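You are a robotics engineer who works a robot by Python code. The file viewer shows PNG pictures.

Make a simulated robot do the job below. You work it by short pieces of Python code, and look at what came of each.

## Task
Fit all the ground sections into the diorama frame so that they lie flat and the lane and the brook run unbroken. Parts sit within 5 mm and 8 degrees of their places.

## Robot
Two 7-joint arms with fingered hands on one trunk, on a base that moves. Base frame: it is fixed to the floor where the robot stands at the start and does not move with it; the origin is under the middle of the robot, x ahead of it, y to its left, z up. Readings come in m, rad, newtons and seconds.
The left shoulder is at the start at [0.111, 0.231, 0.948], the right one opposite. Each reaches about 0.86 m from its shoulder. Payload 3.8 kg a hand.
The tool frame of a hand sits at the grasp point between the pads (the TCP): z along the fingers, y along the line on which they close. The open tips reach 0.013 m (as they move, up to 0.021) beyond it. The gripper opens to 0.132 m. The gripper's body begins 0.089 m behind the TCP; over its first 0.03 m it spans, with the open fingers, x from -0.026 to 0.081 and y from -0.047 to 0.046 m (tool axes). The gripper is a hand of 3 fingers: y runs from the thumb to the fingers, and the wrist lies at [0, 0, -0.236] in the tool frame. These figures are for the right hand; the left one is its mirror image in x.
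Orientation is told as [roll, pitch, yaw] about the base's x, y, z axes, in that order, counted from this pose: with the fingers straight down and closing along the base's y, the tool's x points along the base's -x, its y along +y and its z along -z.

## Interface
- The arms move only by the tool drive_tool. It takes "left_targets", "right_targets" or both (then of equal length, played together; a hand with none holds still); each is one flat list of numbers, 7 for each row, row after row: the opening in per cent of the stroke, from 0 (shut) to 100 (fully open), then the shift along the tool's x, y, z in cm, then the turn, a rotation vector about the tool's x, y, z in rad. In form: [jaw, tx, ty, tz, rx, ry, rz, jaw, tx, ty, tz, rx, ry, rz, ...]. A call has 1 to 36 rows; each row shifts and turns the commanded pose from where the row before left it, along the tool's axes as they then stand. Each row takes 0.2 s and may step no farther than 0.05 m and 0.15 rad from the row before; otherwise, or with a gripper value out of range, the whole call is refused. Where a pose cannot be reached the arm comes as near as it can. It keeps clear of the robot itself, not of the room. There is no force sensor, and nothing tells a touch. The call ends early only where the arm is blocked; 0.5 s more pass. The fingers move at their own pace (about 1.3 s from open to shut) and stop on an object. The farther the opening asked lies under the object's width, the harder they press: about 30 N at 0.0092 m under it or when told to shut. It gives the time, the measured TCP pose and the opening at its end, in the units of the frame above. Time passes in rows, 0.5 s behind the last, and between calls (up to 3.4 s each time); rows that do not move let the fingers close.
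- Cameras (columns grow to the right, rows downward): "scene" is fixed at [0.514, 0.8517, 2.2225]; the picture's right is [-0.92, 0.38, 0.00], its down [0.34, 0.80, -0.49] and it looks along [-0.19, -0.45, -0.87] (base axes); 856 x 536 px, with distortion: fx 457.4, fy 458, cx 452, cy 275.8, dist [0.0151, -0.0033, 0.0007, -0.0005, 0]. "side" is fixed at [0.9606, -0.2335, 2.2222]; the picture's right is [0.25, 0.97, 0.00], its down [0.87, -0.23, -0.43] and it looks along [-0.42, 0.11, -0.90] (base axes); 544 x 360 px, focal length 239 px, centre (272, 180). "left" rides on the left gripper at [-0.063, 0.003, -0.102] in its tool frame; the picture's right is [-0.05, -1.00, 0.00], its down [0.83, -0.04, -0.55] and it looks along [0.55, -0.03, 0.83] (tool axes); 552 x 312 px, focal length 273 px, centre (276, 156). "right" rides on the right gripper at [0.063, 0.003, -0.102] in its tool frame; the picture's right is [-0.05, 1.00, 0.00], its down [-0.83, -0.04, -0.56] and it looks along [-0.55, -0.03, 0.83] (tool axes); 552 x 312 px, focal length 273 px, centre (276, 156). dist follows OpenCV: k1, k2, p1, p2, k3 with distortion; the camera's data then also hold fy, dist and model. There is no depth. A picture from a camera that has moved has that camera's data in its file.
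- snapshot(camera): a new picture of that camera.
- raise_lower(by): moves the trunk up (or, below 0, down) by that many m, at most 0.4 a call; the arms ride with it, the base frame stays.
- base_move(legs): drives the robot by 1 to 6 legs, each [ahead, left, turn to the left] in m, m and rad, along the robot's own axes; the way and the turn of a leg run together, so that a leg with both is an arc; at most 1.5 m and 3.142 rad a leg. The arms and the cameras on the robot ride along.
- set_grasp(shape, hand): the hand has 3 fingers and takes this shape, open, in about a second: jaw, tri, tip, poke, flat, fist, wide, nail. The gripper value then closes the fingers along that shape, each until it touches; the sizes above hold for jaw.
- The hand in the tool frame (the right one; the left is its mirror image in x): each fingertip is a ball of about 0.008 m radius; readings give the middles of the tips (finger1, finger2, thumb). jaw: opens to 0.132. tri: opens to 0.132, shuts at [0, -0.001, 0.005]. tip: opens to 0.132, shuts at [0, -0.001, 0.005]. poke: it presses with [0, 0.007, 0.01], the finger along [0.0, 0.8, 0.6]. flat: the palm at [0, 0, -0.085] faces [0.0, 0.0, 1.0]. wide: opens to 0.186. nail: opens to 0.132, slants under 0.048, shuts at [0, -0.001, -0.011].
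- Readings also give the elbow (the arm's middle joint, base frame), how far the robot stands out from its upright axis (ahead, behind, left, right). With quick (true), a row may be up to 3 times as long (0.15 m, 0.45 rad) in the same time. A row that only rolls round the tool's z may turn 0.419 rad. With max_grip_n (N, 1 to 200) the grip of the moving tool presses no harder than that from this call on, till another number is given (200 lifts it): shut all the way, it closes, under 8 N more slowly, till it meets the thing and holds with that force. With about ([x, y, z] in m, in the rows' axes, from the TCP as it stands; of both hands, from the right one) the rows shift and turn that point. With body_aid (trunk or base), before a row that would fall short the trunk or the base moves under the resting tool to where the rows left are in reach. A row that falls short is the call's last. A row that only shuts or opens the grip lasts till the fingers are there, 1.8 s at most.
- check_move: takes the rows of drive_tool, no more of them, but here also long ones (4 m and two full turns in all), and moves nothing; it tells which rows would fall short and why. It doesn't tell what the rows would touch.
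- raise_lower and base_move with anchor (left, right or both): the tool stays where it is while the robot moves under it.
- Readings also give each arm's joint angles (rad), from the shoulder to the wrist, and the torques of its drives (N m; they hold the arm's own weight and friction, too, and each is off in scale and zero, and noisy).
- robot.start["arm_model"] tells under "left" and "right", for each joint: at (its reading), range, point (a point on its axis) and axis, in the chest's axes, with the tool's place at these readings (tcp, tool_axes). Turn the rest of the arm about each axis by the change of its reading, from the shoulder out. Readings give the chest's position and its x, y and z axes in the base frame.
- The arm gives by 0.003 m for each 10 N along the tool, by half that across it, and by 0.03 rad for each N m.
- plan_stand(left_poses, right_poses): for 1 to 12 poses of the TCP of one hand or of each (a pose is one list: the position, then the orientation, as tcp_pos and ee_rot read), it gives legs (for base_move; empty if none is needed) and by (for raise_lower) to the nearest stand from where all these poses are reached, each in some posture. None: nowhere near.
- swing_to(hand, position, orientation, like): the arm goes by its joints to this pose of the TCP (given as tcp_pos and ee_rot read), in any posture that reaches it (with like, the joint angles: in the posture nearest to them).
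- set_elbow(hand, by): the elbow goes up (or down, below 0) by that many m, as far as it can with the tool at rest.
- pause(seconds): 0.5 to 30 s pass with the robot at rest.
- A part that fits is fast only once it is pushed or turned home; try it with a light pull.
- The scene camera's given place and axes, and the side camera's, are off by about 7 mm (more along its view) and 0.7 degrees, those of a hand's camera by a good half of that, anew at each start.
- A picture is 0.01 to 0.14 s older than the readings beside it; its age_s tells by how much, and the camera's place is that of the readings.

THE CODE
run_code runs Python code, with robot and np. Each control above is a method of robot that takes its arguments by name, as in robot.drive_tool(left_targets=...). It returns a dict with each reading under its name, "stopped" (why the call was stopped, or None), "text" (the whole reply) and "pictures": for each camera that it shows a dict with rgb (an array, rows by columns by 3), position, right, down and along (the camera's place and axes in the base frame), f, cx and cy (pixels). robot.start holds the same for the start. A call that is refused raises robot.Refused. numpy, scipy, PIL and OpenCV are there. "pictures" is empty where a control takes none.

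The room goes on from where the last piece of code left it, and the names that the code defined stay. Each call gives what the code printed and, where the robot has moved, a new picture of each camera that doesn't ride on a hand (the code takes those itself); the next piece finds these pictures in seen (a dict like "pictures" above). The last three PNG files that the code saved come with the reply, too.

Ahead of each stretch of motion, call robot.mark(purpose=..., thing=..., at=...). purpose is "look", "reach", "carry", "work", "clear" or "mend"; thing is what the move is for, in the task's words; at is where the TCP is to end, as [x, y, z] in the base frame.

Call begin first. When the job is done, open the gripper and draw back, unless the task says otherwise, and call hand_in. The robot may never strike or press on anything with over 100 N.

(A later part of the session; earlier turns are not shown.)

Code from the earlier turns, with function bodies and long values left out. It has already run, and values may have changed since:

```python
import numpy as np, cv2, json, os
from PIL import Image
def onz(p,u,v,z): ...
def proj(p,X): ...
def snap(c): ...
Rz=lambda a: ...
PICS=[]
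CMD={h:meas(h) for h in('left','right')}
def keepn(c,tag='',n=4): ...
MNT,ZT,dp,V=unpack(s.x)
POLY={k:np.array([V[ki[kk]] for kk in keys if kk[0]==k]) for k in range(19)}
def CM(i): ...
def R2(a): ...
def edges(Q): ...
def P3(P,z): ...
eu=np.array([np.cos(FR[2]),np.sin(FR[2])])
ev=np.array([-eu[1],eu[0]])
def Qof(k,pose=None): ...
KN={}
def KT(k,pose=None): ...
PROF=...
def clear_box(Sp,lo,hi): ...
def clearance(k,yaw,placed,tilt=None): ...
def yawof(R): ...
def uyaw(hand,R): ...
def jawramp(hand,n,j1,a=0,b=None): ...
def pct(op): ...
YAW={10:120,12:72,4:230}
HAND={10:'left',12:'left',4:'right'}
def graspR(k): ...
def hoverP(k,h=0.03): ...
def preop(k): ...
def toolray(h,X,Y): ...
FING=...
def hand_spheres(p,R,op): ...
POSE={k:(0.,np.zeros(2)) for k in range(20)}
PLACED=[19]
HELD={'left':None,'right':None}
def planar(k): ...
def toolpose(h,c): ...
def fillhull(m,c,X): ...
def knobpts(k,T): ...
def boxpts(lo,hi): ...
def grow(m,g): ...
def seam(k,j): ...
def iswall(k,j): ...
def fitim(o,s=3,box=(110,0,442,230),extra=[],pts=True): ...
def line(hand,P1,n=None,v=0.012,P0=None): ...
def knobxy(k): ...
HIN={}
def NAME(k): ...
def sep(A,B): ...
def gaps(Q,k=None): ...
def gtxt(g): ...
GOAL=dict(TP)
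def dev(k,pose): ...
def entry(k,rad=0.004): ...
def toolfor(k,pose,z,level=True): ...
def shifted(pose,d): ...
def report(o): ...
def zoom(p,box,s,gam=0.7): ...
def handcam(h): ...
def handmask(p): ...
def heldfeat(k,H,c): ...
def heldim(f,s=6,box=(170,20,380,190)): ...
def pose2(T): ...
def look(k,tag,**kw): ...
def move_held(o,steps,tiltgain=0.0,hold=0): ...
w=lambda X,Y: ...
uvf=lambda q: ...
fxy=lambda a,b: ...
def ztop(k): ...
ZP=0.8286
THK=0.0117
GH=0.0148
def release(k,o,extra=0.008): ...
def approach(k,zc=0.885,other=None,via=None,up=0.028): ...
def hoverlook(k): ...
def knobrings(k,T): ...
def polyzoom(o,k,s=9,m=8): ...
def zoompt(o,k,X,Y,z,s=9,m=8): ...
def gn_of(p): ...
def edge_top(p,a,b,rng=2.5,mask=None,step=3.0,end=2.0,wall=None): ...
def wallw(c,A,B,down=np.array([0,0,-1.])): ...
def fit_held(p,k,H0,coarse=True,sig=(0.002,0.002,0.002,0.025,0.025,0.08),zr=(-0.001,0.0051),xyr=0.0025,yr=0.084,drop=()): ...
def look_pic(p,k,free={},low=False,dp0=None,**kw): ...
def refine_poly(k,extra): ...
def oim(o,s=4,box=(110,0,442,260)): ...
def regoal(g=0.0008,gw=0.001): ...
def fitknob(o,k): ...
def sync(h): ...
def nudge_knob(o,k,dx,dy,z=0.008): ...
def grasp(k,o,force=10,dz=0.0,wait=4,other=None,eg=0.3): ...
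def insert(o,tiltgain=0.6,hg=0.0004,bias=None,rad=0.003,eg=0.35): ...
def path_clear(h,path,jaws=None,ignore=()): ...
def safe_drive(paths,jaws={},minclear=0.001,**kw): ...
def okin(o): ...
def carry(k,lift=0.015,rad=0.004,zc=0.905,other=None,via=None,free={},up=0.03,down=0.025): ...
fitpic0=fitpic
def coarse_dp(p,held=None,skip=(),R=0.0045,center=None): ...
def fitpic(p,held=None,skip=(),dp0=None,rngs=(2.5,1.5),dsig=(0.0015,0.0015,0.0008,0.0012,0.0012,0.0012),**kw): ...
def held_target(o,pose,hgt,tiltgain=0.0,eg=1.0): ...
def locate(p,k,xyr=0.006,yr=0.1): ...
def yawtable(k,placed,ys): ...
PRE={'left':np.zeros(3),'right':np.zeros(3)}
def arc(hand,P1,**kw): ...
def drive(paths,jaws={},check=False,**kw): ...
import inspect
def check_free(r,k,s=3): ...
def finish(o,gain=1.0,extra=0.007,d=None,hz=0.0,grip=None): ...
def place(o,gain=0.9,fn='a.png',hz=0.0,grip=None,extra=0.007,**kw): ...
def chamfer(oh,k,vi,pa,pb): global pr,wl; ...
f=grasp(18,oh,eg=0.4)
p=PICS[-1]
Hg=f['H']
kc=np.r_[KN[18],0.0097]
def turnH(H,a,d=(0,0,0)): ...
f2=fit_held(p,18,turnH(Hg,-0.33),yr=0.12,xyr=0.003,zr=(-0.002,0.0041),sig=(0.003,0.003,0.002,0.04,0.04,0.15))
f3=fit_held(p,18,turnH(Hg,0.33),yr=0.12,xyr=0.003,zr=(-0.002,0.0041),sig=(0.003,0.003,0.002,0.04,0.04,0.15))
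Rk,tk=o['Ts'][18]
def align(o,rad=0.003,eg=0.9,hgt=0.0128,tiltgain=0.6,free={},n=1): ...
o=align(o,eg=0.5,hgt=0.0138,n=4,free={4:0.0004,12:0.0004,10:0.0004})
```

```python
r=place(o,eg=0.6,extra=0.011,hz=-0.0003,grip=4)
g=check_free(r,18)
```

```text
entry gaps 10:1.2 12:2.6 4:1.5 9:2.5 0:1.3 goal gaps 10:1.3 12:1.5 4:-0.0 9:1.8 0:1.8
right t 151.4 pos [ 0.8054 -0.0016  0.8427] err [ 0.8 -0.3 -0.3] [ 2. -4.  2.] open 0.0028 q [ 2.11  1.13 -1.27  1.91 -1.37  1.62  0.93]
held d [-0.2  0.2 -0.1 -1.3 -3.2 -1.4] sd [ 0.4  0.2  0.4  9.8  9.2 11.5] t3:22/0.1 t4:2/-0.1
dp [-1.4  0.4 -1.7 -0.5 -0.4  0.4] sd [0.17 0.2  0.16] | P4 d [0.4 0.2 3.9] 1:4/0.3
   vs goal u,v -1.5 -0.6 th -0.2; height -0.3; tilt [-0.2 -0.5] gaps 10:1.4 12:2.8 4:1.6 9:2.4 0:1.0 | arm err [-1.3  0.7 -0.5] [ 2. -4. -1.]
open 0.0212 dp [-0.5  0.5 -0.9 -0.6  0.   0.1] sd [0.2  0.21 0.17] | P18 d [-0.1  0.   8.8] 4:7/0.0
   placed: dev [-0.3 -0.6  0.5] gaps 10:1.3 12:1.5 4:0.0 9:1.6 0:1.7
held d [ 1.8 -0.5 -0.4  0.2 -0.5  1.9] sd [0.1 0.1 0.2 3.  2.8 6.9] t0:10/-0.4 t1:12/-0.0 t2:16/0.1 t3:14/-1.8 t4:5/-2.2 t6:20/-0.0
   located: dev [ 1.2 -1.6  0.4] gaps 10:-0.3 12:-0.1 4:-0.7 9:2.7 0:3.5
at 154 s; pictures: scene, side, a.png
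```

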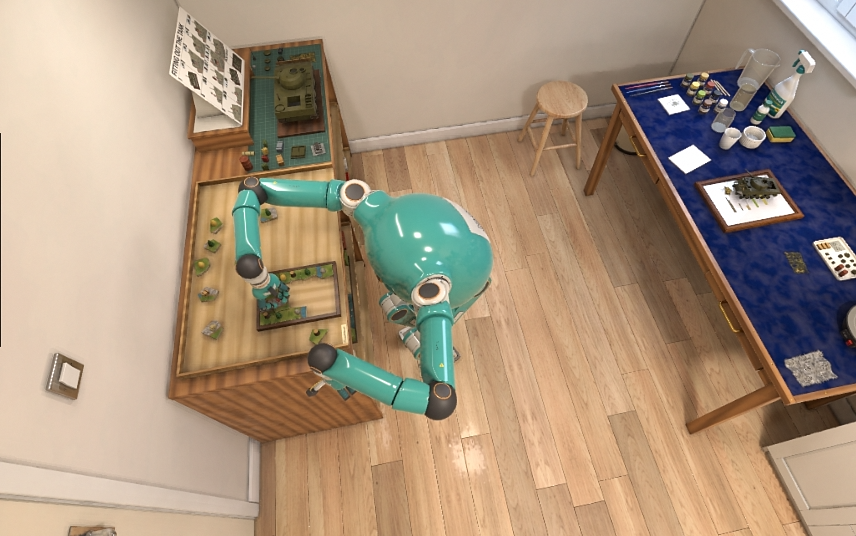

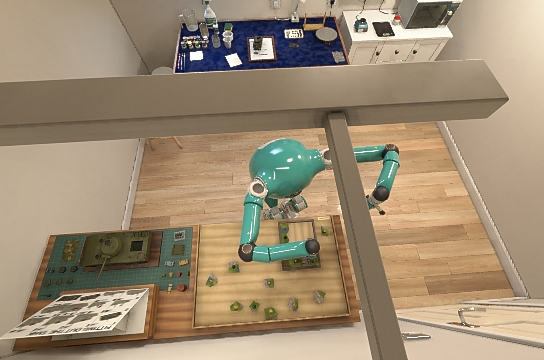

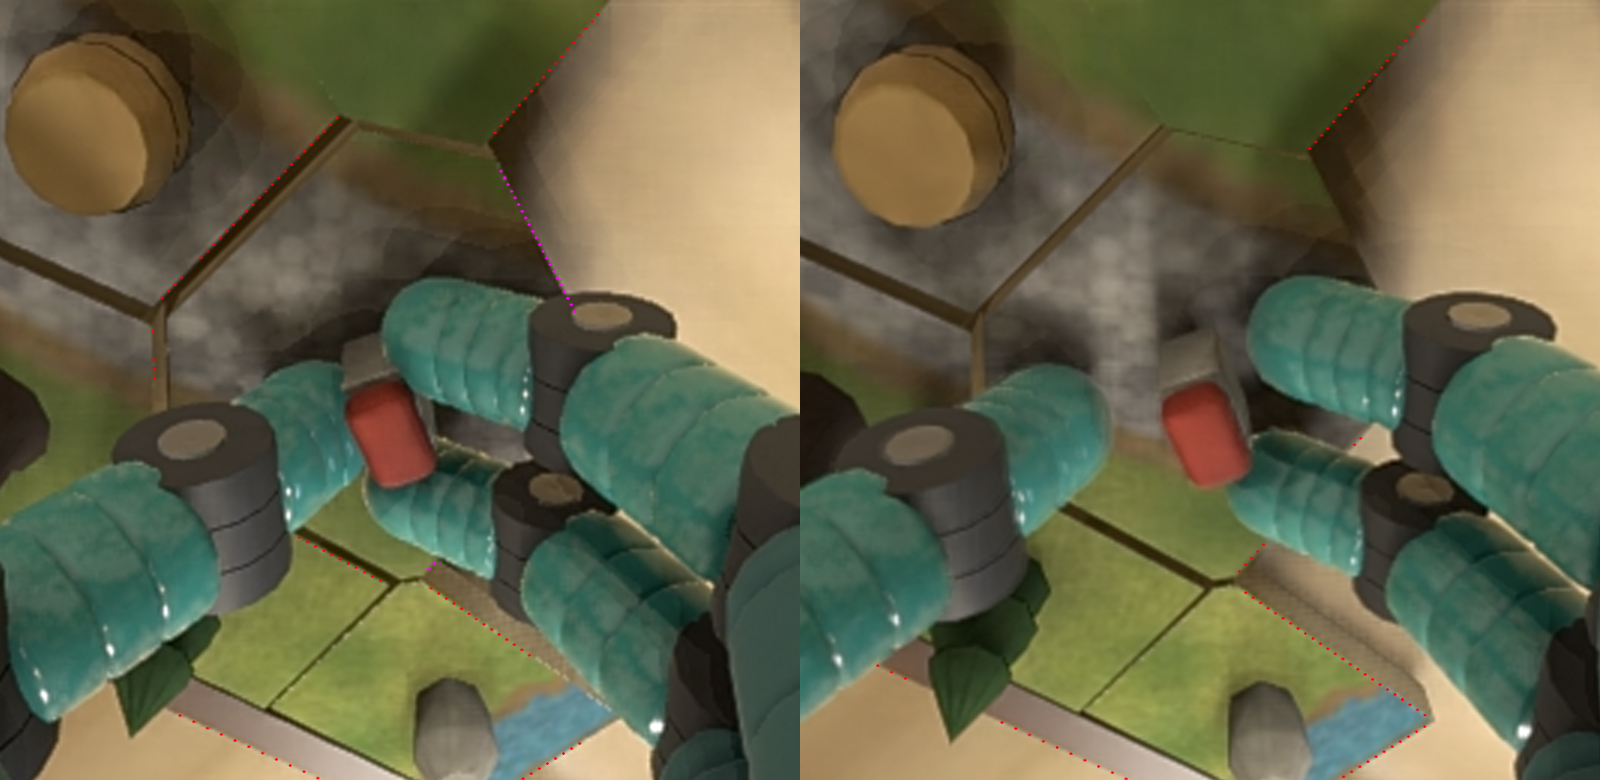

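```python
def locate2(p,k,start=None,coarse=True,xyr=0.003,extra_drop=()):
    g=fitpic(p,skip=(k,));tp,tR=g['tool'];th,t=start or POSE[k];T=(Rz(th),np.r_[t,ztop(k)]);H0=(tR.T@T[0],tR.T@(T[1]-tp));n=len(POLY[k])
    dr=[('b',j) for j in range(8)]+[('t',j) for j in range(n) if seam(k,j) or iswall(k,j) or np.linalg.norm(np.subtract(*edges(POLY[k])[j]))<0.006]+list(extra_drop)
    f=fit_held(p,k,H0,coarse=coarse,sig=(0.002,0.002,0.0003,0.003,0.003,0.02),zr=(0,0.0001),xyr=xyr,yr=0.034,drop=dr);R=tR@f['H'][0];t=tR@f['H'][1]+tp
    g['f']=f;g['pose']=pose2((R,t));g['H']=f['H'];print(f['txt']);print('   dev',dev(k,g['pose']),gtxt(gaps(Qof(k,{k:g['pose']}),k)));return g
g=locate2(r['p'],18,start=GOAL[18]);POSE[18]=g['pose']
Image.fromarray(heldim(g['f'],4,(130,0,400,240))).save('a.png')
yawtable(16,PLACED,range(90,230,10))
print(np.degrees(uyaw('right',CMD['right'][1])))
```

```text
held d [ 0.9  0.8  0.   0.1 -0.2 -4.2] sd [0.3 0.1 0.3 3.  3.  9.1] t3:19/-0.0 t4:8/0.0
   dev [-0.2 -1.8  0.3] 10:0.2 12:1.4 4:0.7 9:2.9 0:2.5
16 turn 130 90:27/6 100:29/5 110:32/6 120:35/9 130:39/7 140:34/5 150:32/5 160:33/7 170:37/4 180:40/3 190:40/4 200:36/6 210:33/3 220:31/2
121.73599313450937
at 154 s; pictures: a.png
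```

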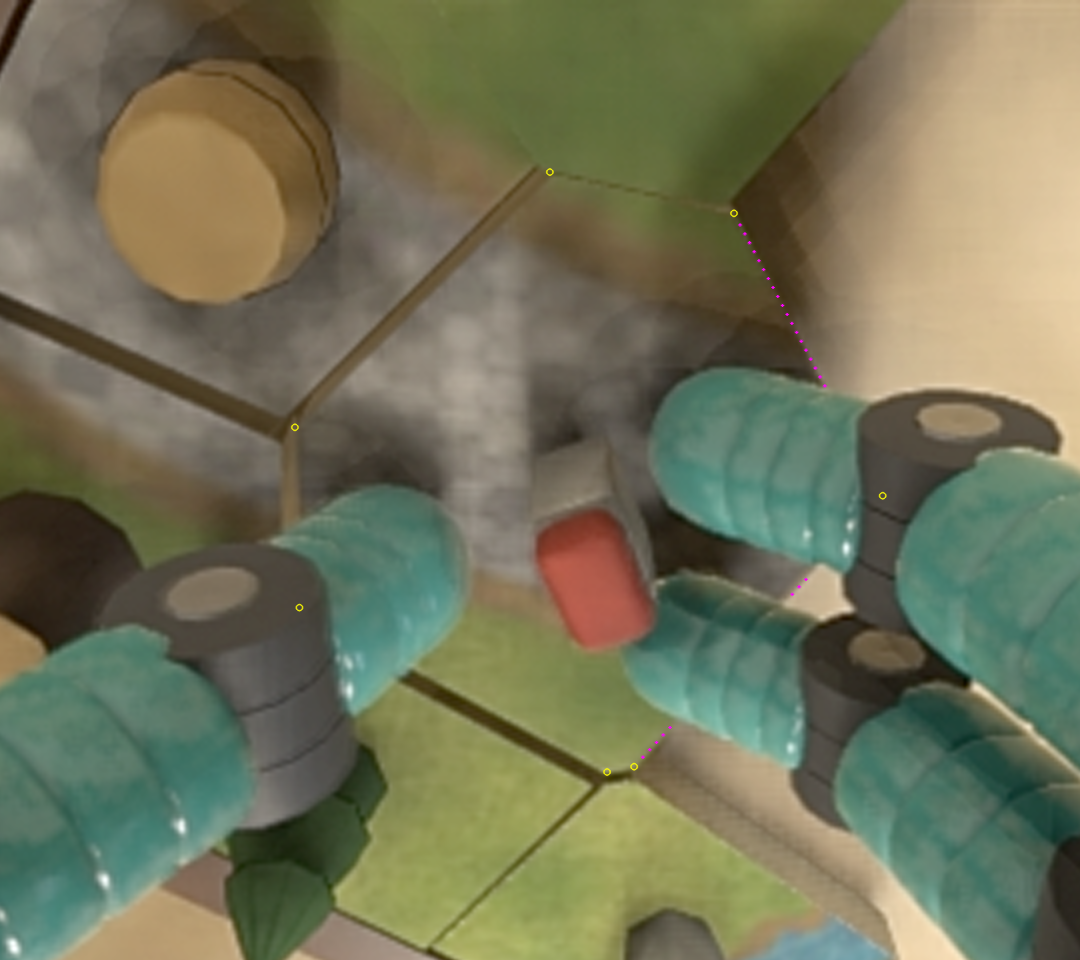

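```python
regoal()
for k in range(19):
    if k not in PLACED: print(k,dev(k,GOAL[k]))
d=entry(16,0.005);print(gtxt(gaps(Qof(16,GOAL),16)),'| entry',(np.array([d@eu,d@ev])*1000).round(1),gtxt(gaps(Qof(16,GOAL)+d,16)))
```

```text
2 [-0.3 -0.5 -0.1]
3 [-0.2 -0.6 -0.1]
6 [-0.1 -0.5  0.1]
11 [-0.4 -1.1 -0.1]
13 [-0.3 -0.9 -0.2]
14 [-0.1 -0.7  0.1]
15 [-0.8 -0.2 -0.1]
16 [-0.1 -1.1  0. ]
17 [-0.3 -0.9 -0.1]
19:9.3 10:1.6 5:0.3 8:9.4 18:-0.0 | entry [-5.   0.4] 10:6.6 5:1.4 8:7.8 18:1.2
at 154 s; pictures: none, as the robot has not moved
```

```python
YAW[16]=120;HAND[16]='right'
PRE['right']=CMD['right'][1][:,1]*0.0008
oh=approach(16,zc=0.915)
Image.fromarray(fitim(oh,4,(110,0,442,200),knobrings(16,oh['Ts'][16]))).save('a.png')
Image.fromarray(polyzoom(oh,16)).save('b.png')
```

```text
clearance right 13.8 (4, 0) rows 15
right t 157.0 pos [ 0.9902 -0.3339  0.8657] err [-0.8 -1.6  0.2] [ 2.  4. -0.] open 0.0246 q [ 1.97  1.46 -1.26  1.05 -1.45  1.69 -0.24]
dp [-0. -0.  0.  0.  0.  0.] sd [0.27 0.27 0.28] | P16 d [0. 0. 0.] 0:2/-0.4 1:22/-0.3 2:8/0.9 3:20/0.6 4:25/-0.2
P16 vertex change mm [0.  0.1 0.3 0.2 0.1] | close res 0:3/0.1 1:27/-0.0 2:10/0.1 3:24/0.1 4:31/0.0
   arm err [-0.3 -0.2 -1.4]
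at 157 s; pictures: scene, side, a.png, b.png
```

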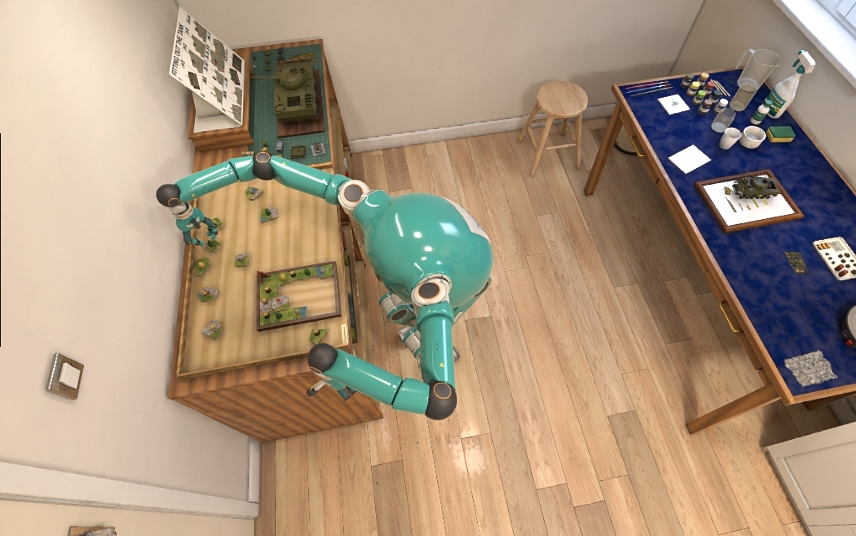

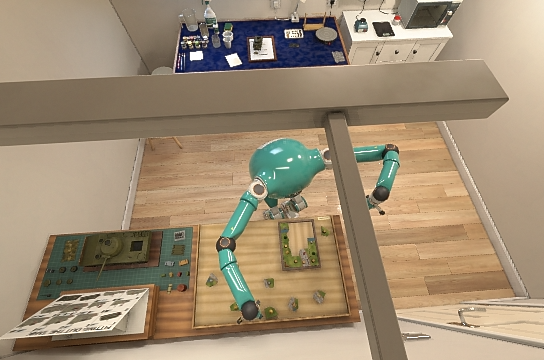

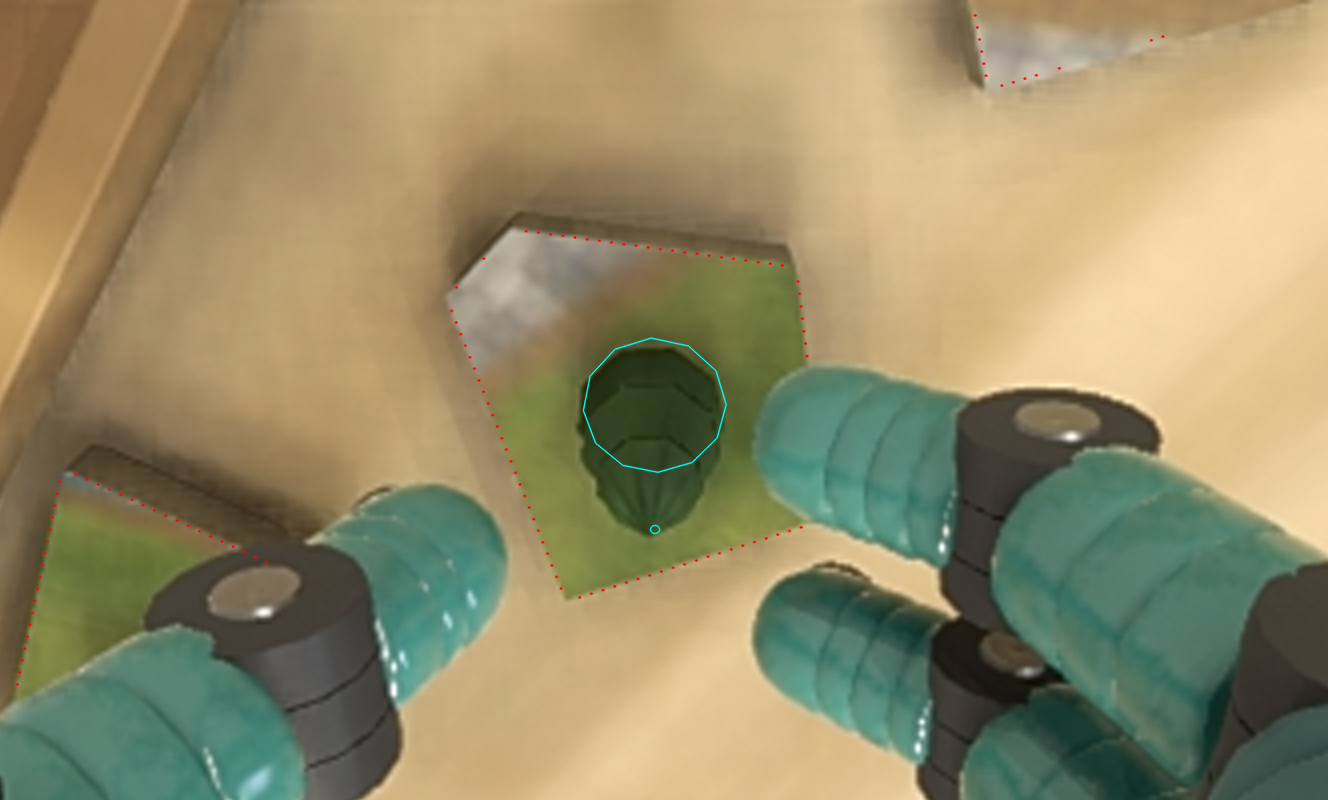

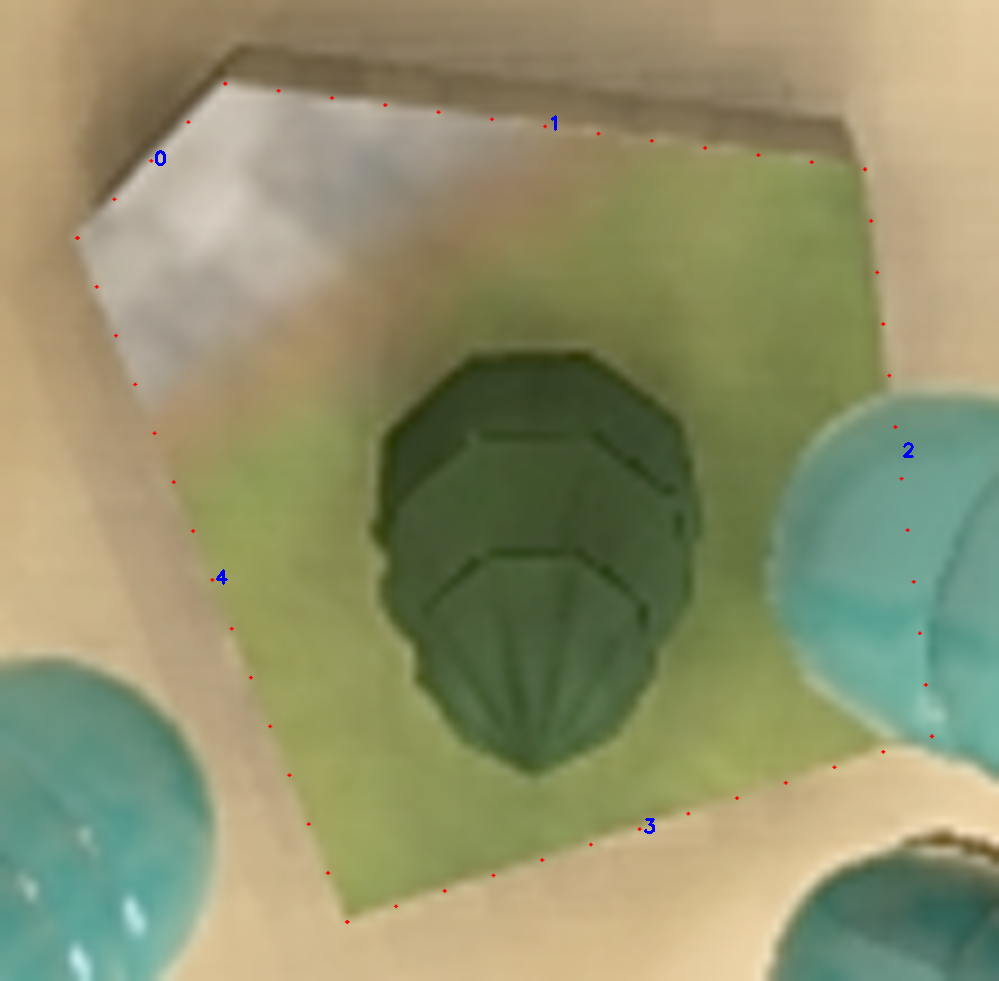

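```python
def fitpic(p,held=None,skip=(),dp0=None,rngs=(2.5,1.5),dsig=(0.0015,0.0015,0.0008,0.0012,0.0012,0.0012),**kw):
    d0=np.round(coarse_dp(p,held,skip),6)+0.0
    if np.abs(d0).max()<4e-4:d0=np.zeros(6)
    return fitpic0(p,held=held,skip=skip,dp0=d0,rngs=rngs,dsig=dsig,**kw)
src=inspect.getsource(fit_held).replace("x=best[1]","x=np.round(best[1],6)+0.0").replace("s=least_squares(res,x,x_scale=np.array(sig),max_nfev=20);x=s.x","x00=x.copy();s=least_squares(lambda y:res(x00+y),np.zeros(6),x_scale=np.array(sig),max_nfev=20);x=x00+s.x")
SRC_fit_held=src;exec(src)
oh=hoverlook(16)
Image.fromarray(np.hstack([fitim(oh,4,(150,0,400,200),knobrings(16,oh['Ts'][16])),polyzoom(oh,16)[:800]])).save('a.png')
```

```text
dp [ 0.1 -0.3  0.5  0.4  0.3  0.4] sd [0.25 0.24 0.25] | P16 d [ 0.2 -0.2  0. ] 0:2/-0.1 1:22/-0.1 2:8/-0.1 3:20/-0.1 4:25/-0.1 | P17 d [-0.2  0.4  2.9] 3:20/-0.3 4:7/-0.0
P16 vertex change mm [0.1 0.  0.1 0.1 0.1] | close res 0:3/-0.0 1:27/-0.0 2:10/-0.0 3:24/-0.0 4:31/-0.0
   arm err [-0.2 -0.5 -0.8]
at 157 s; pictures: a.png
```

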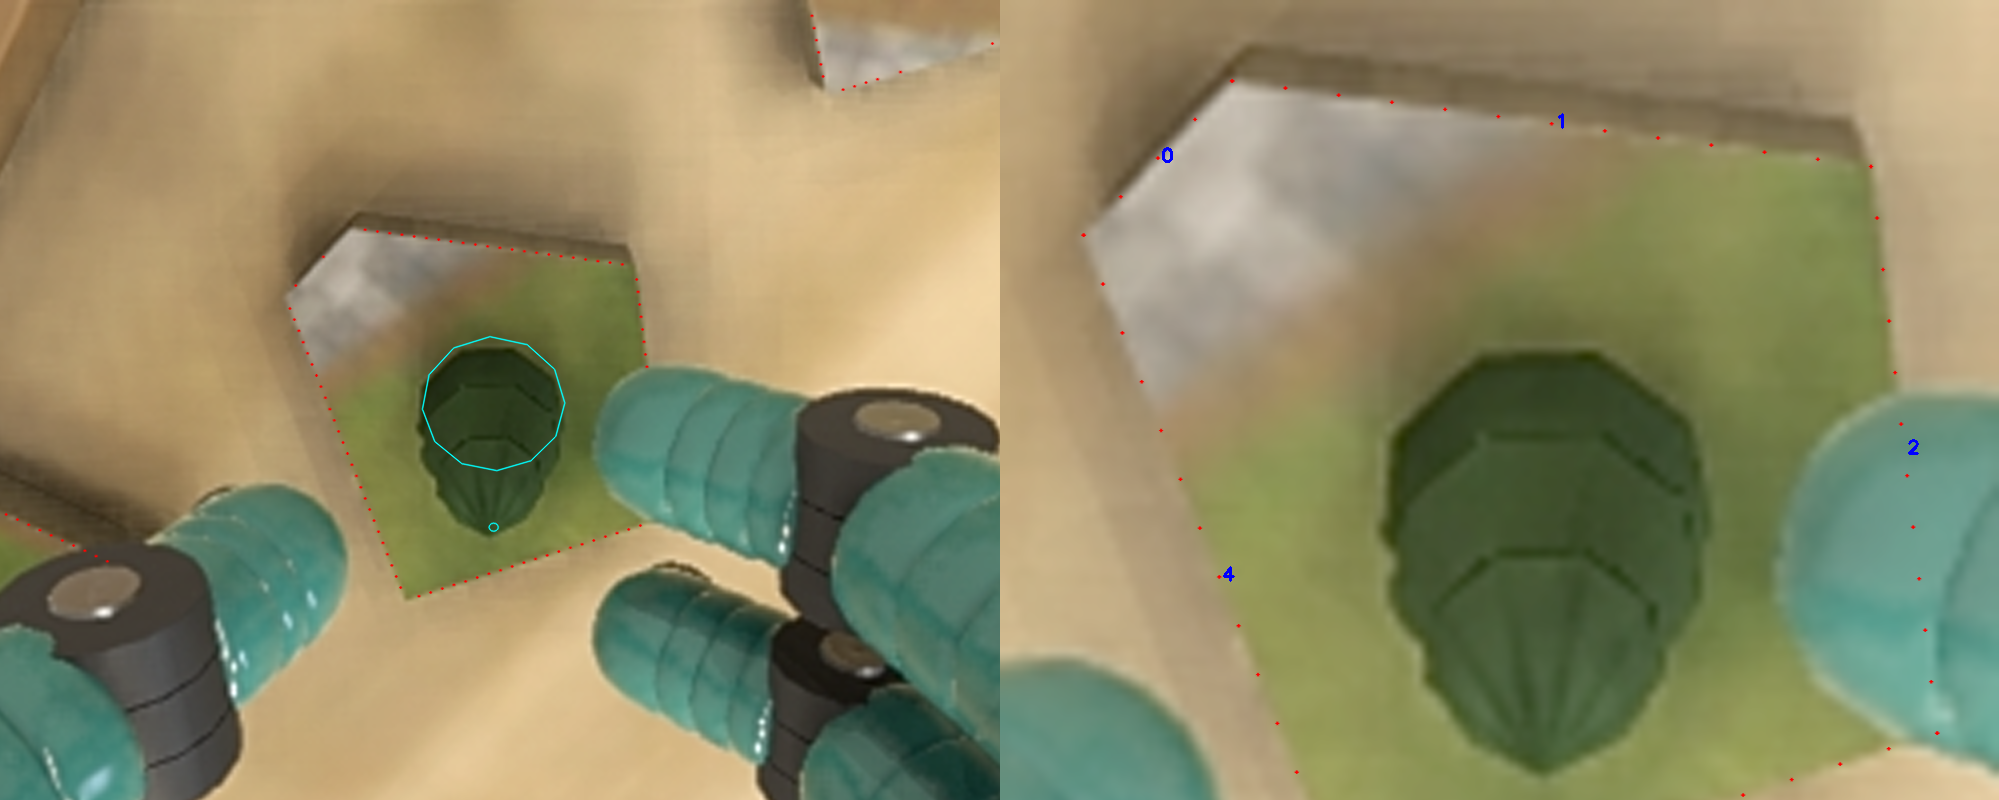

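```python
nudge_knob(oh,16,-1.0,1.8,0.004)
f=grasp(16,oh)
Image.fromarray(heldim(f,4,(150,0,400,200))).save('a.png')
```

```text
clearance right 33.1 ('tray', 3) rows 9
right t 159.7 pos [ 0.992  -0.3321  0.8349] err [ 0.8 -0.9 -0.6] [ 3.  2. -0.] open 0.0102 q [ 1.91  1.46 -1.26  1.08 -1.44  1.62 -0.22]
tips [[0.0117, 0.0085, 0.0038], [-0.0119, 0.009, 0.0059], [0.0, -0.0153, 0.0037]]
held d [ 0.  -3.2 -0.2 -4.4  1.3 15.4] sd [ 0.1  0.2  0.4 14.8  8.   6.3] t0:3/-0.1 t1:33/0.1 b1:28/0.4 t2:2/-0.0 t3:5/-0.0 t4:16/0.0
tool-target mm [ 0.3 -0.6 -0.6] arm err [ 0.2 -0.7 -0.5] knob in tool [-0.6 -1.1 14.1] expected open 0.0111
at 160 s; pictures: scene, side, a.png
```

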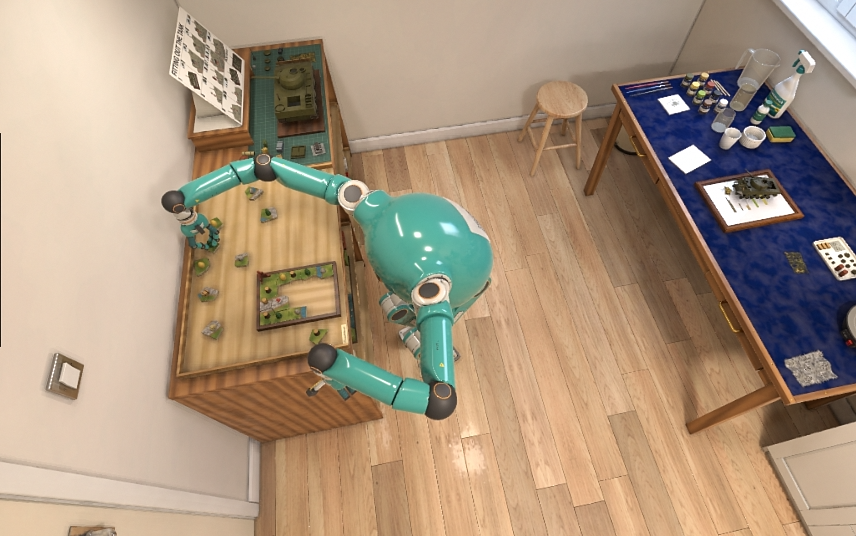

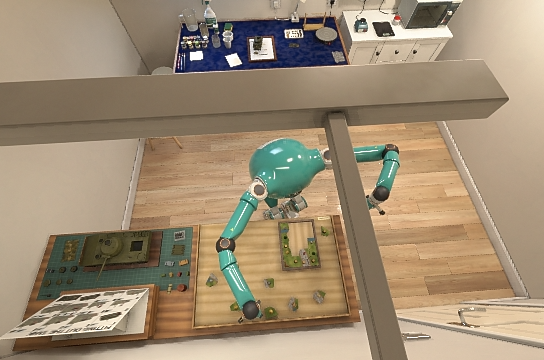

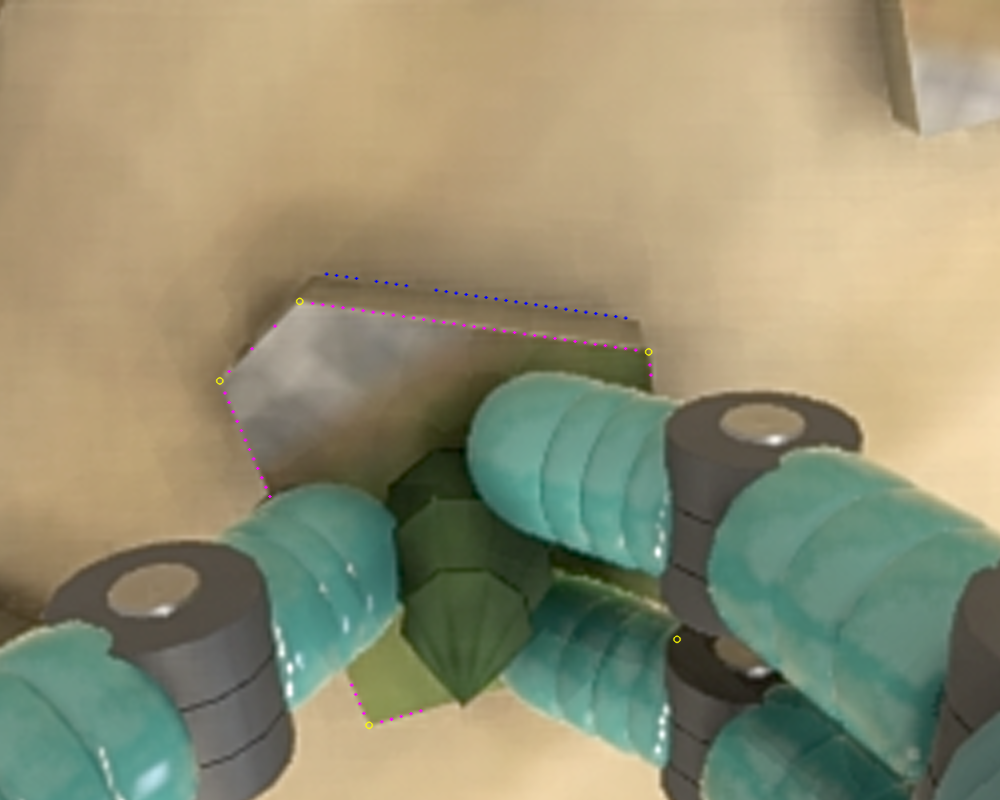

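```python
p=keepn('right','held16b');f=fit_held(p,16,HIN[16],sig=(0.002,0.002,0.0008,0.02,0.02,0.06),zr=(-0.001,0.0011),xyr=0.003);HIN[16]=f['H'];print(f['txt'])
o=carry(16,zc=0.92,via=np.array([-0.05,-0.04]),rad=0.005,lift=0.016,free={18:0.0006,10:0.0004,5:0.0004})
Image.fromarray(oim(o,3,(60,0,500,312))).save('a.png')
```

```text
held d [ 0.  -0.1 -0.1 -4.8 -0.4 -1.3] sd [ 0.1  0.2  0.4 14.8  8.   6.3] t0:3/-0.1 t1:33/-0.0 b1:28/0.4 t2:2/-0.0 t3:5/-0.0 t4:16/0.0
goal dev [-0.  -1.1  0.1] gaps 19:9.4 10:1.8 5:0.4 8:9.5 18:-0.1 | entry [-5.   0.4] 10:6.8 5:1.5 8:7.8 18:1.1
   clearance right 10.5 ('ruin', 16) rows 22
right t 164.6 pos [ 0.7793 -0.0488  0.8566] err [ 1.3 -2.5 -2. ] [-0. -6.  3.] open 0.0 q [ 2.06  1.29 -1.18  2.09 -1.35  1.64 -1.3 ]
held d [ 4.8  2.9  1.1 -2.2  3.9  1.8] sd [ 0.6  0.4  1.9 24.4 24.9 16. ] t1:25/-0.1 t2:9/-0.0
dp [ 0.7  0.2  0.3  0.1 -0.1 -0. ] sd [0.27 0.31 0.21] | P18 d [-0.5  0.   0.2] 4:17/-0.0
   vs goal u,v 0.0 4.0 th -0.0; height 13.7; tilt [-1.  -0.3] gaps 10:1.9 5:4.4 8:11.6 18:-4.1 | arm err [ 1.  -1.1 -1.2] [ 1. -5.  1.]
at 165 s; pictures: scene, side, a.png
```

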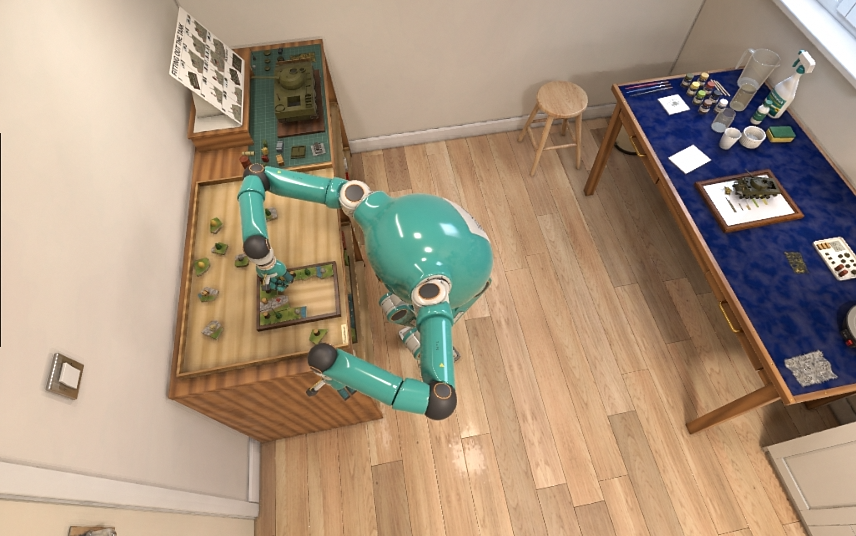

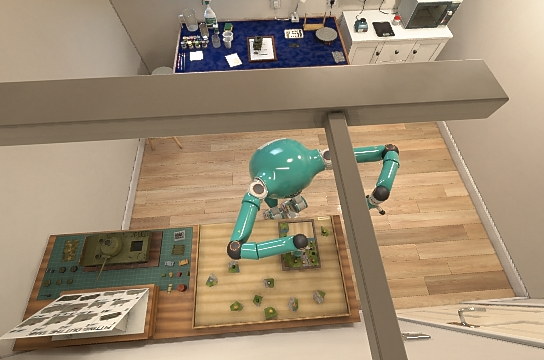

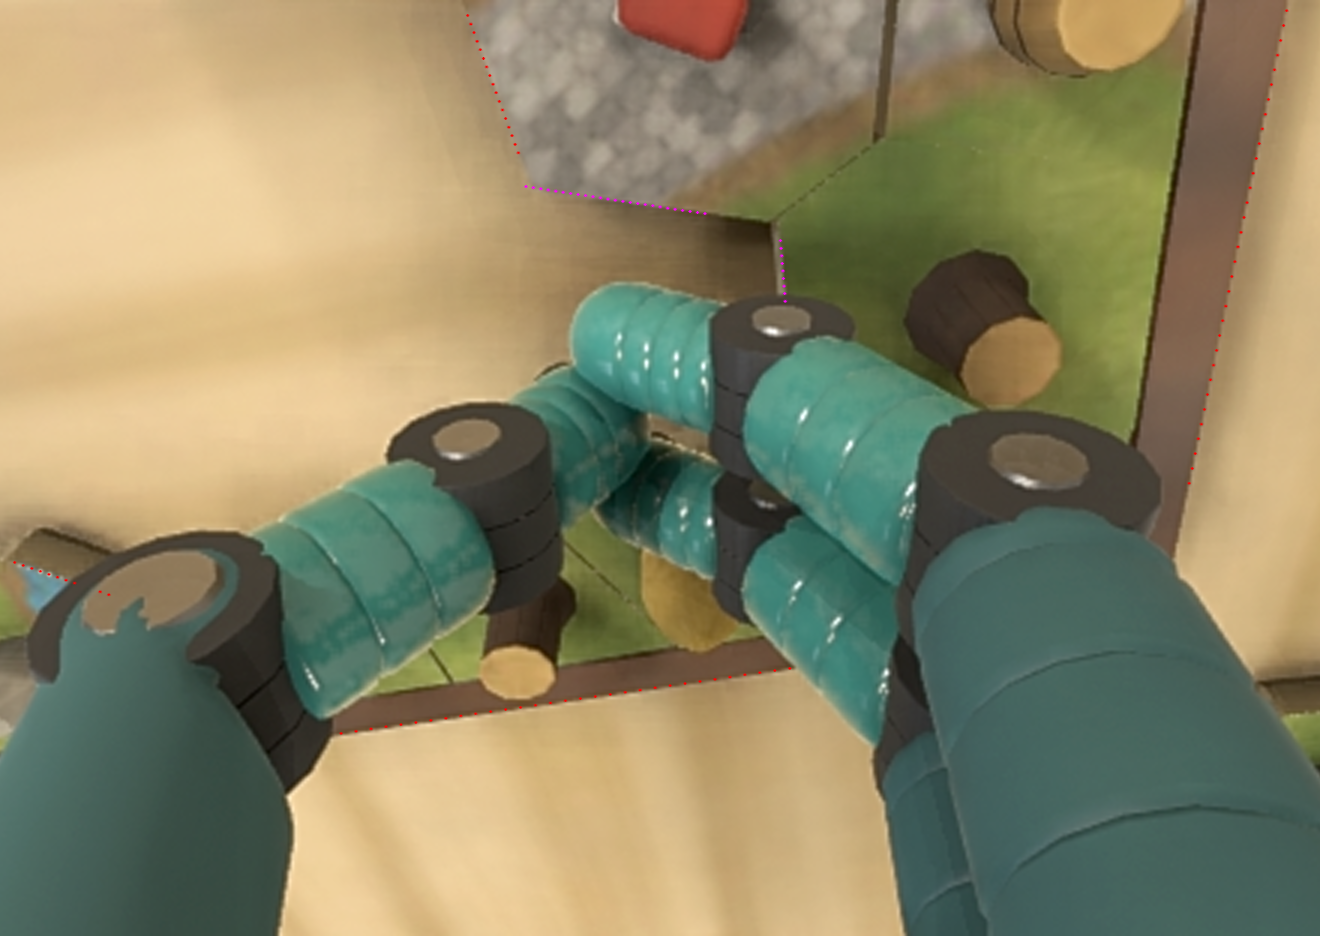

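```python
HELD['right']=None
def avgsnap(c,n=8):
    ps=[snap(c) for _ in range(n)];p=ps[-1];p['rgb']=np.clip(np.mean([q['rgb'].astype(np.float32) for q in ps],0).round(),0,255).astype(np.uint8);return p
ps=avgsnap('scene');pd_=avgsnap('side')
Image.fromarray(np.hstack([zoom(ps,(185,205,275,295),10),zoom(pd_,(220,260,310,350),10)])).save('a.png')
print(PROF['tree'],GH,FING)
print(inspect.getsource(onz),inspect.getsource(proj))
for k in (17,15,6,14,2):print(k,proj(ps,np.r_[knobxy(k),ZT]).round(1),proj(pd_,np.r_[knobxy(k),ZT]).round(1))
print(16,proj(ps,np.r_[knobxy(16),ZT]).round(1),proj(pd_,np.r_[knobxy(16),ZT]).round(1))
```

```text
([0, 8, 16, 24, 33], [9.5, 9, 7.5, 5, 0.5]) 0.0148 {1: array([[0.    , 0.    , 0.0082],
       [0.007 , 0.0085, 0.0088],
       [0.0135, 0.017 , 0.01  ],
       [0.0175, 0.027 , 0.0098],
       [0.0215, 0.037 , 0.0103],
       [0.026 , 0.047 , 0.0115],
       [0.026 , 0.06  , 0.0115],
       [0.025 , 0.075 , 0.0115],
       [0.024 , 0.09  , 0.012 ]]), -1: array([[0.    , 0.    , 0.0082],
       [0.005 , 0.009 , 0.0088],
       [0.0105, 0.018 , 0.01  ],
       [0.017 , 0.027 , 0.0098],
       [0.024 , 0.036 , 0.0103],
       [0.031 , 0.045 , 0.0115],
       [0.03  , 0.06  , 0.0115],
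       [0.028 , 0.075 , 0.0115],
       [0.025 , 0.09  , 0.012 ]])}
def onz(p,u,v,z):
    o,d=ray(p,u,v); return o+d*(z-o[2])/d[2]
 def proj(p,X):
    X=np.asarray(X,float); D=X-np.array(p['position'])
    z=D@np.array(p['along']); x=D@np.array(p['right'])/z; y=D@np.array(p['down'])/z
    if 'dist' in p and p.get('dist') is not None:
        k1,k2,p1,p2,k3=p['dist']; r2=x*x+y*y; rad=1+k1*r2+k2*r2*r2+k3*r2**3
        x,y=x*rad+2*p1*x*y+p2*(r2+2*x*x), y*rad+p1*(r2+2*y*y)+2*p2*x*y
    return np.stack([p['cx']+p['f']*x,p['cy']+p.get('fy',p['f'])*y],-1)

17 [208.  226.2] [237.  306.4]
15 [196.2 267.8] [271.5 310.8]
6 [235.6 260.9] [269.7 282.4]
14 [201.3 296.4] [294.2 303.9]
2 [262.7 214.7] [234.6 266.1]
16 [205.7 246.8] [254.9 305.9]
at 165 s; pictures: a.png
```

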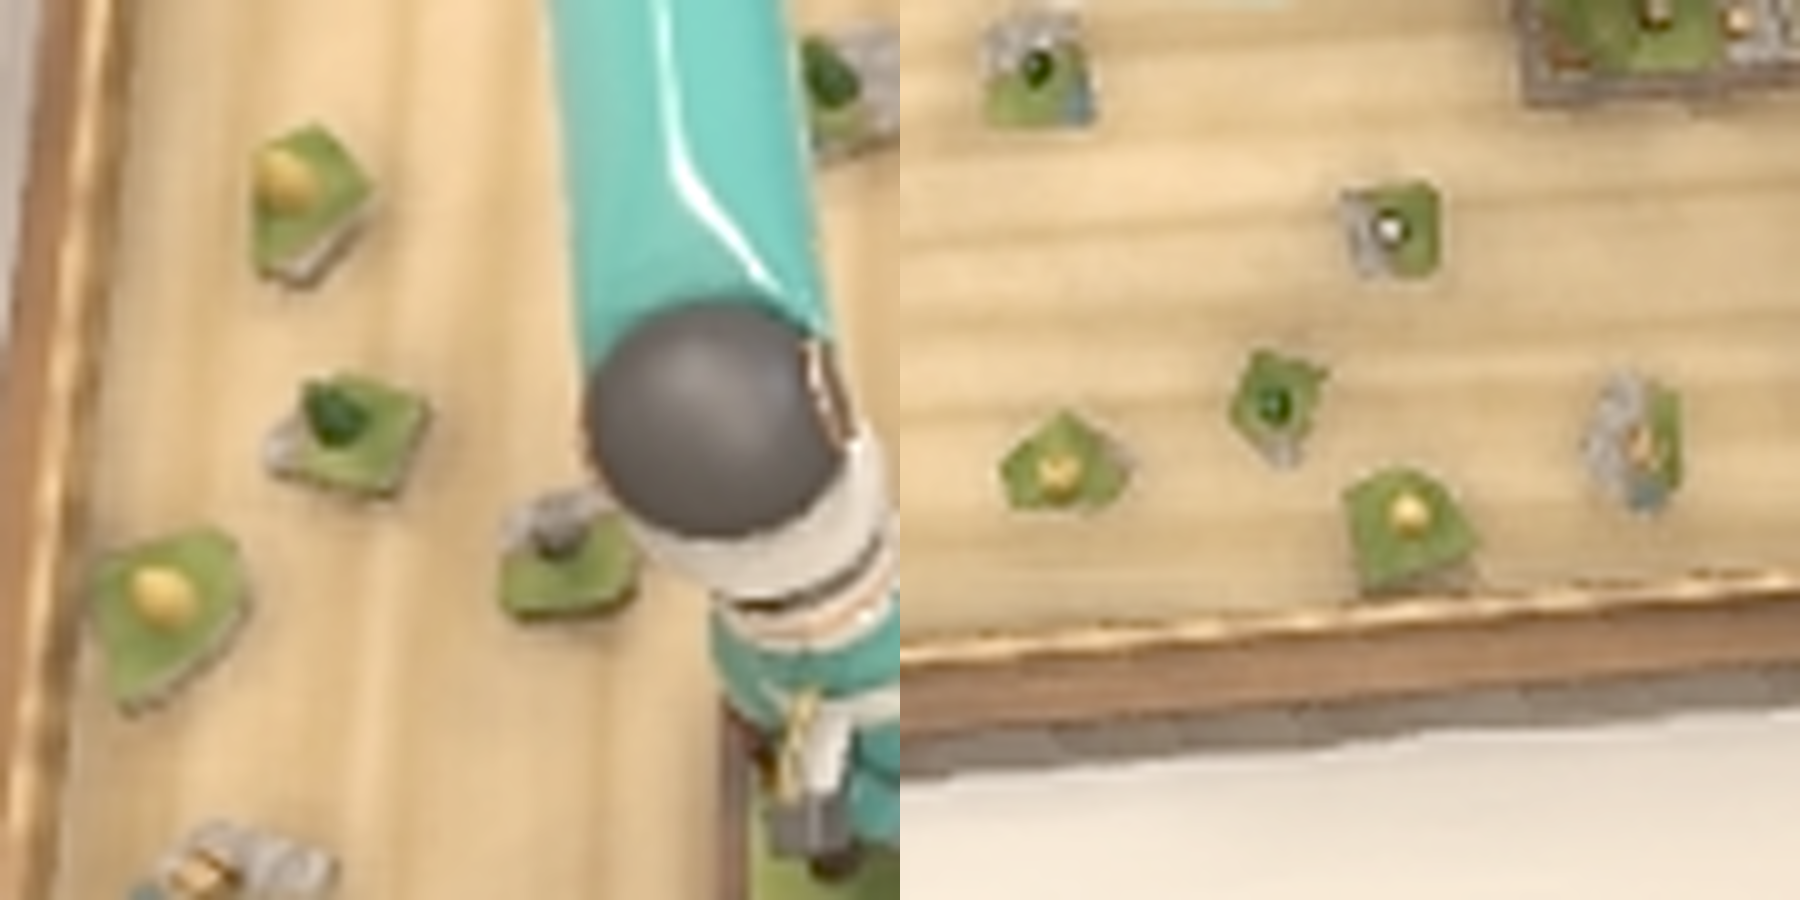

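```python
for p in PICS:
    if p.get('tag','').startswith(('grasp','over')) and 'state' in p:
        s=p['state'];h=p['cam'];print(p['tag'].ljust(9),h,s['time_s'],'z',s[h+'_tcp_pos'][2],'open',s[h+'_opening'],(np.array(s[h+'_fingertips'])*1000).round(1).tolist())
def soft(p,c,X,s=8,box=None):
    x0,y0,x1,y1=box;m=np.zeros(((y1-y0)*s,(x1-x0)*s),np.uint8);uv=(proj(p,X)+c-[x0,y0]+.5)*s-.5
    cv2.fillConvexPoly(m,(cv2.convexHull(uv.astype(np.float32))*16).astype(np.int32),1,shift=4);return cv2.GaussianBlur(cv2.resize(m.astype(np.float32),(x1-x0,y1-y0),interpolation=cv2.INTER_AREA),(0,0),0.6)
def prism(k,pose):
    Q=POLY[k]@R2(pose[0]).T+pose[1];return np.vstack([P3(Q,ZT),P3(Q,ZT-0.008)])
from scipy.optimize import minimize
def fgmap(p,box):
    L=cv2.cvtColor(p['rgb'],cv2.COLOR_RGB2LAB).astype(np.float32);x0,y0,x1,y1=box;L=L[y0:y1,x0:x1];bg=np.median(np.vstack([L[0],L[-1],L[:,0],L[:,-1]]),0)
    return np.clip(np.linalg.norm((L-bg)*[0.3,1.2,0.8],axis=2)/22,0,1)
res_={}
for nm_,p,guess,off0 in(('side',pd_,(257.6,300.3),(-1,0.3)),('scene',ps,(219,247.5),(6.5,-1.5))):
    offs=[]
    for k in(17,15,6) if nm_=='side' else (17,15):
        c=(proj(p,np.r_[Qof(k,POSE).mean(0),ZT])+off0).round().astype(int);w=9 if nm_=='side' else 12;box=(c[0]-w,c[1]-w,c[0]+w,c[1]+w);F_=fgmap(p,box)
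        s=minimize(lambda c_:((soft(p,c_,prism(k,POSE[k]),box=box)-F_)**2).sum(),off0,method='Nelder-Mead',options=dict(initial_simplex=np.array(off0)+[[0,0],[1,0],[0,1]]));offs.append(s.x)
    off=np.mean(offs,0);print(nm_,np.round(offs,2).tolist())
    c=np.round(guess).astype(int);box=(c[0]-w,c[1]-w,c[0]+w,c[1]+w);F_=fgmap(p,box);k0=onz(p,*(np.array(guess)-off),ZT)[:2]
    po=lambda x:(x[0],k0+x[1:]/1000-R2(x[0])@KN[16])
    bs=min([minimize(lambda x:((soft(p,off,prism(16,po(x)),box=box)-F_)**2).sum(),[a,0,0],method='Nelder-Mead',options=dict(initial_simplex=np.array([a,0,0])+[[0,0,0],[0.15,0,0],[0,3,0],[0,0,3]])) for a in(-0.5,0,0.5)],key=lambda s:s.fun)
    res_[nm_]=po(bs.x);print('  turn deg',np.degrees(bs.x[0]).round(1),'knob',KT(16,{16:po(bs.x)}).round(4),bs.fun)
print(knobxy(16))
```

```text
grasp10   left 25.3 z 0.8365 open 0.0032 [[-11.3, 10.3, 6.2], [11.7, 10.2, 6.4], [-0.5, -14.3, 5.1]]
over10    left 28.3 z 0.8586 open 0.0042 [[-12.5, 8.3, 5.7], [12.7, 9.9, 5.7], [-0.7, -9.3, 3.8]]
grasp12   left 37.3 z 0.8394 open 0.007 [[-12.3, 13.0, 5.1], [11.7, 10.7, 5.2], [0.5, -12.9, 4.2]]
over12    left 42.4 z 0.861 open 0.0072 [[-12.3, 13.0, 5.1], [11.7, 10.7, 5.2], [-0.3, -11.9, 3.9]]
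grasp4    right 49.1 z 0.8342 open 0.0078 [[11.6, 7.6, 3.7], [-12.1, 10.9, 4.1], [0.0, -11.5, 3.1]]
over4     right 53.2 z 0.8571 open 0.0077 [[11.6, 7.6, 3.7], [-12.1, 10.9, 4.1], [0.0, -11.5, 3.1]]
grasp5    right 62.7 z 0.836 open 0.011 [[12.7, 13.3, 4.7], [-12.0, 12.8, 4.7], [-0.2, -15.6, 3.7]]
over5     right 67.7 z 0.8593 open 0.0108 [[12.7, 13.3, 4.7], [-12.0, 12.8, 4.7], [-0.2, -15.6, 3.7]]
grasp8    left 74.2 z 0.8345 open 0.0058 [[-12.6, 5.4, 5.5], [12.0, 6.6, 4.8], [-0.2, -15.1, 3.6]]
over8     left 77.5 z 0.8596 open 0.0053 [[-12.6, 5.4, 5.5], [12.0, 6.6, 4.8], [-0.2, -15.1, 3.6]]
grasp7    left 87.3 z 0.8357 open 0.0075 [[-12.2, 11.6, 4.7], [11.7, 8.7, 4.9], [-0.6, -12.3, 4.0]]
over7     left 91.6 z 0.8584 open 0.0074 [[-12.2, 11.6, 4.7], [11.7, 8.7, 4.9], [-0.6, -12.3, 4.0]]
grasp1    right 99.4 z 0.8364 open 0.0082 [[11.8, 9.8, 4.6], [-12.6, 13.0, 5.9], [0.3, -13.1, 3.7]]
over1     right 102.7 z 0.8593 open 0.0066 [[12.3, 8.3, 5.6], [-12.6, 13.0, 5.9], [0.3, -13.1, 3.7]]
over21    right 102.7 z 0.8593 open 0.0066 [[12.3, 8.3, 5.6], [-12.6, 13.0, 5.9], [0.3, -13.1, 3.7]]
grasp9    left 110.2 z 0.8365 open 0.0066 [[-11.7, 13.9, 4.6], [12.0, 10.7, 4.9], [-0.1, -10.9, 3.6]]
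over9     left 116.2 z 0.8606 open 0.007 [[-12.4, 13.3, 4.0], [12.0, 10.7, 4.9], [-0.1, -10.9, 3.6]]
grasp0    right 124.4 z 0.835 open 0.0073 [[12.2, 11.0, 5.1], [-11.6, 9.1, 4.9], [-0.1, -12.1, 4.4]]
over0     right 130.2 z 0.8594 open 0.0071 [[12.2, 11.0, 5.1], [-11.8, 10.3, 5.0], [-0.6, -12.3, 4.4]]
grasp18   right 144.3 z 0.8351 open 0.0035 [[11.9, 9.7, 4.7], [-11.5, 8.0, 4.4], [-0.2, -9.2, 3.6]]
over18    right 148.9 z 0.8565 open 0.0027 [[11.9, 9.7, 4.7], [-11.7, 5.3, 3.9], [-0.4, -8.4, 2.8]]
over18b   right 148.9 z 0.8565 open 0.0027 [[11.9, 9.7, 4.7], [-11.7, 5.3, 3.9], [-0.4, -8.4, 2.8]]
over18c   right 148.9 z 0.8565 open 0.0027 [[11.9, 9.7, 4.7], [-11.7, 5.3, 3.9], [-0.4, -8.4, 2.8]]
grasp16   right 159.7 z 0.8349 open 0.0102 [[11.7, 8.5, 3.8], [-11.9, 9.0, 5.9], [0.0, -15.3, 3.7]]
over16    right 164.6 z 0.8566 open 0.0 [[12.1, 1.9, 4.4], [-12.0, 2.5, 3.7], [0.5, -4.8, 2.2]]
side [[-1.18, 0.62], [-0.54, 1.53], [-0.78, 0.18]]
  turn deg 12.0 knob [ 0.9619 -0.3102] 8.576238081376589
scene [[6.31, -1.37], [4.69, -1.96]]
  turn deg 11.5 knob [ 0.9632 -0.3079] 29.963020348942308
[ 0.98923837 -0.33240039]
at 165 s; pictures: none, as the robot has not moved
```

```python
def treeview(tag,k,pose,zt,s=10,w=45):
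    p=[q for q in PICS if q.get('tag')==tag][-1];c=p['fit']['c'];X=np.r_[KT(k,{k:pose}),zt];u,v=proj(c,X+[0,0,0.015]).astype(int);box=(max(u-w,0),max(v-w,0),max(u-w,0)+2*w,max(v-w,0)+2*w)
    big=np.pad(p['rgb'],((0,100),(0,100),(0,0)));im=cv2.resize(np.clip((big[box[1]:box[3],box[0]:box[2]]/255.)**0.55*300,0,255).astype(np.uint8),None,fx=s,fy=s,interpolation=cv2.INTER_CUBIC)
    for z in range(0,36,5):
        q=(proj(c,X+[0,0,z/1000])-box[:2]+.5)*s-.5;cv2.circle(im,tuple(q.astype(int).tolist()),2,(255,0,0),-1);cv2.putText(im,str(z),tuple((q+4).astype(int).tolist()),0,0.4,(255,255,0),1)
    d=X-c['position'];print(tag,k,'view angle from vertical',np.degrees(np.arccos(-d[2]/np.linalg.norm(d))).round(0),'dist',np.linalg.norm(d).round(3));return im
Image.fromarray(np.hstack([treeview('preturn',16,(0,np.zeros(2)),ZT,s=16,w=25),treeview('preturn',2,POSE[2],ZT,s=10,w=40),treeview('free18',9,POSE[9],ZP,s=10,w=40)])).save('a.png')
```

```text
preturn 16 view angle from vertical 46.0 dist 0.252
preturn 2 view angle from vertical 41.0 dist 0.234
free18 9 view angle from vertical 43.0 dist 0.146
at 165 s; pictures: none, as the robot has not moved
```

View a.png

```text
The path a.png is not an absolute path, it should start with `/`. Maybe you meant /a.png?
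```

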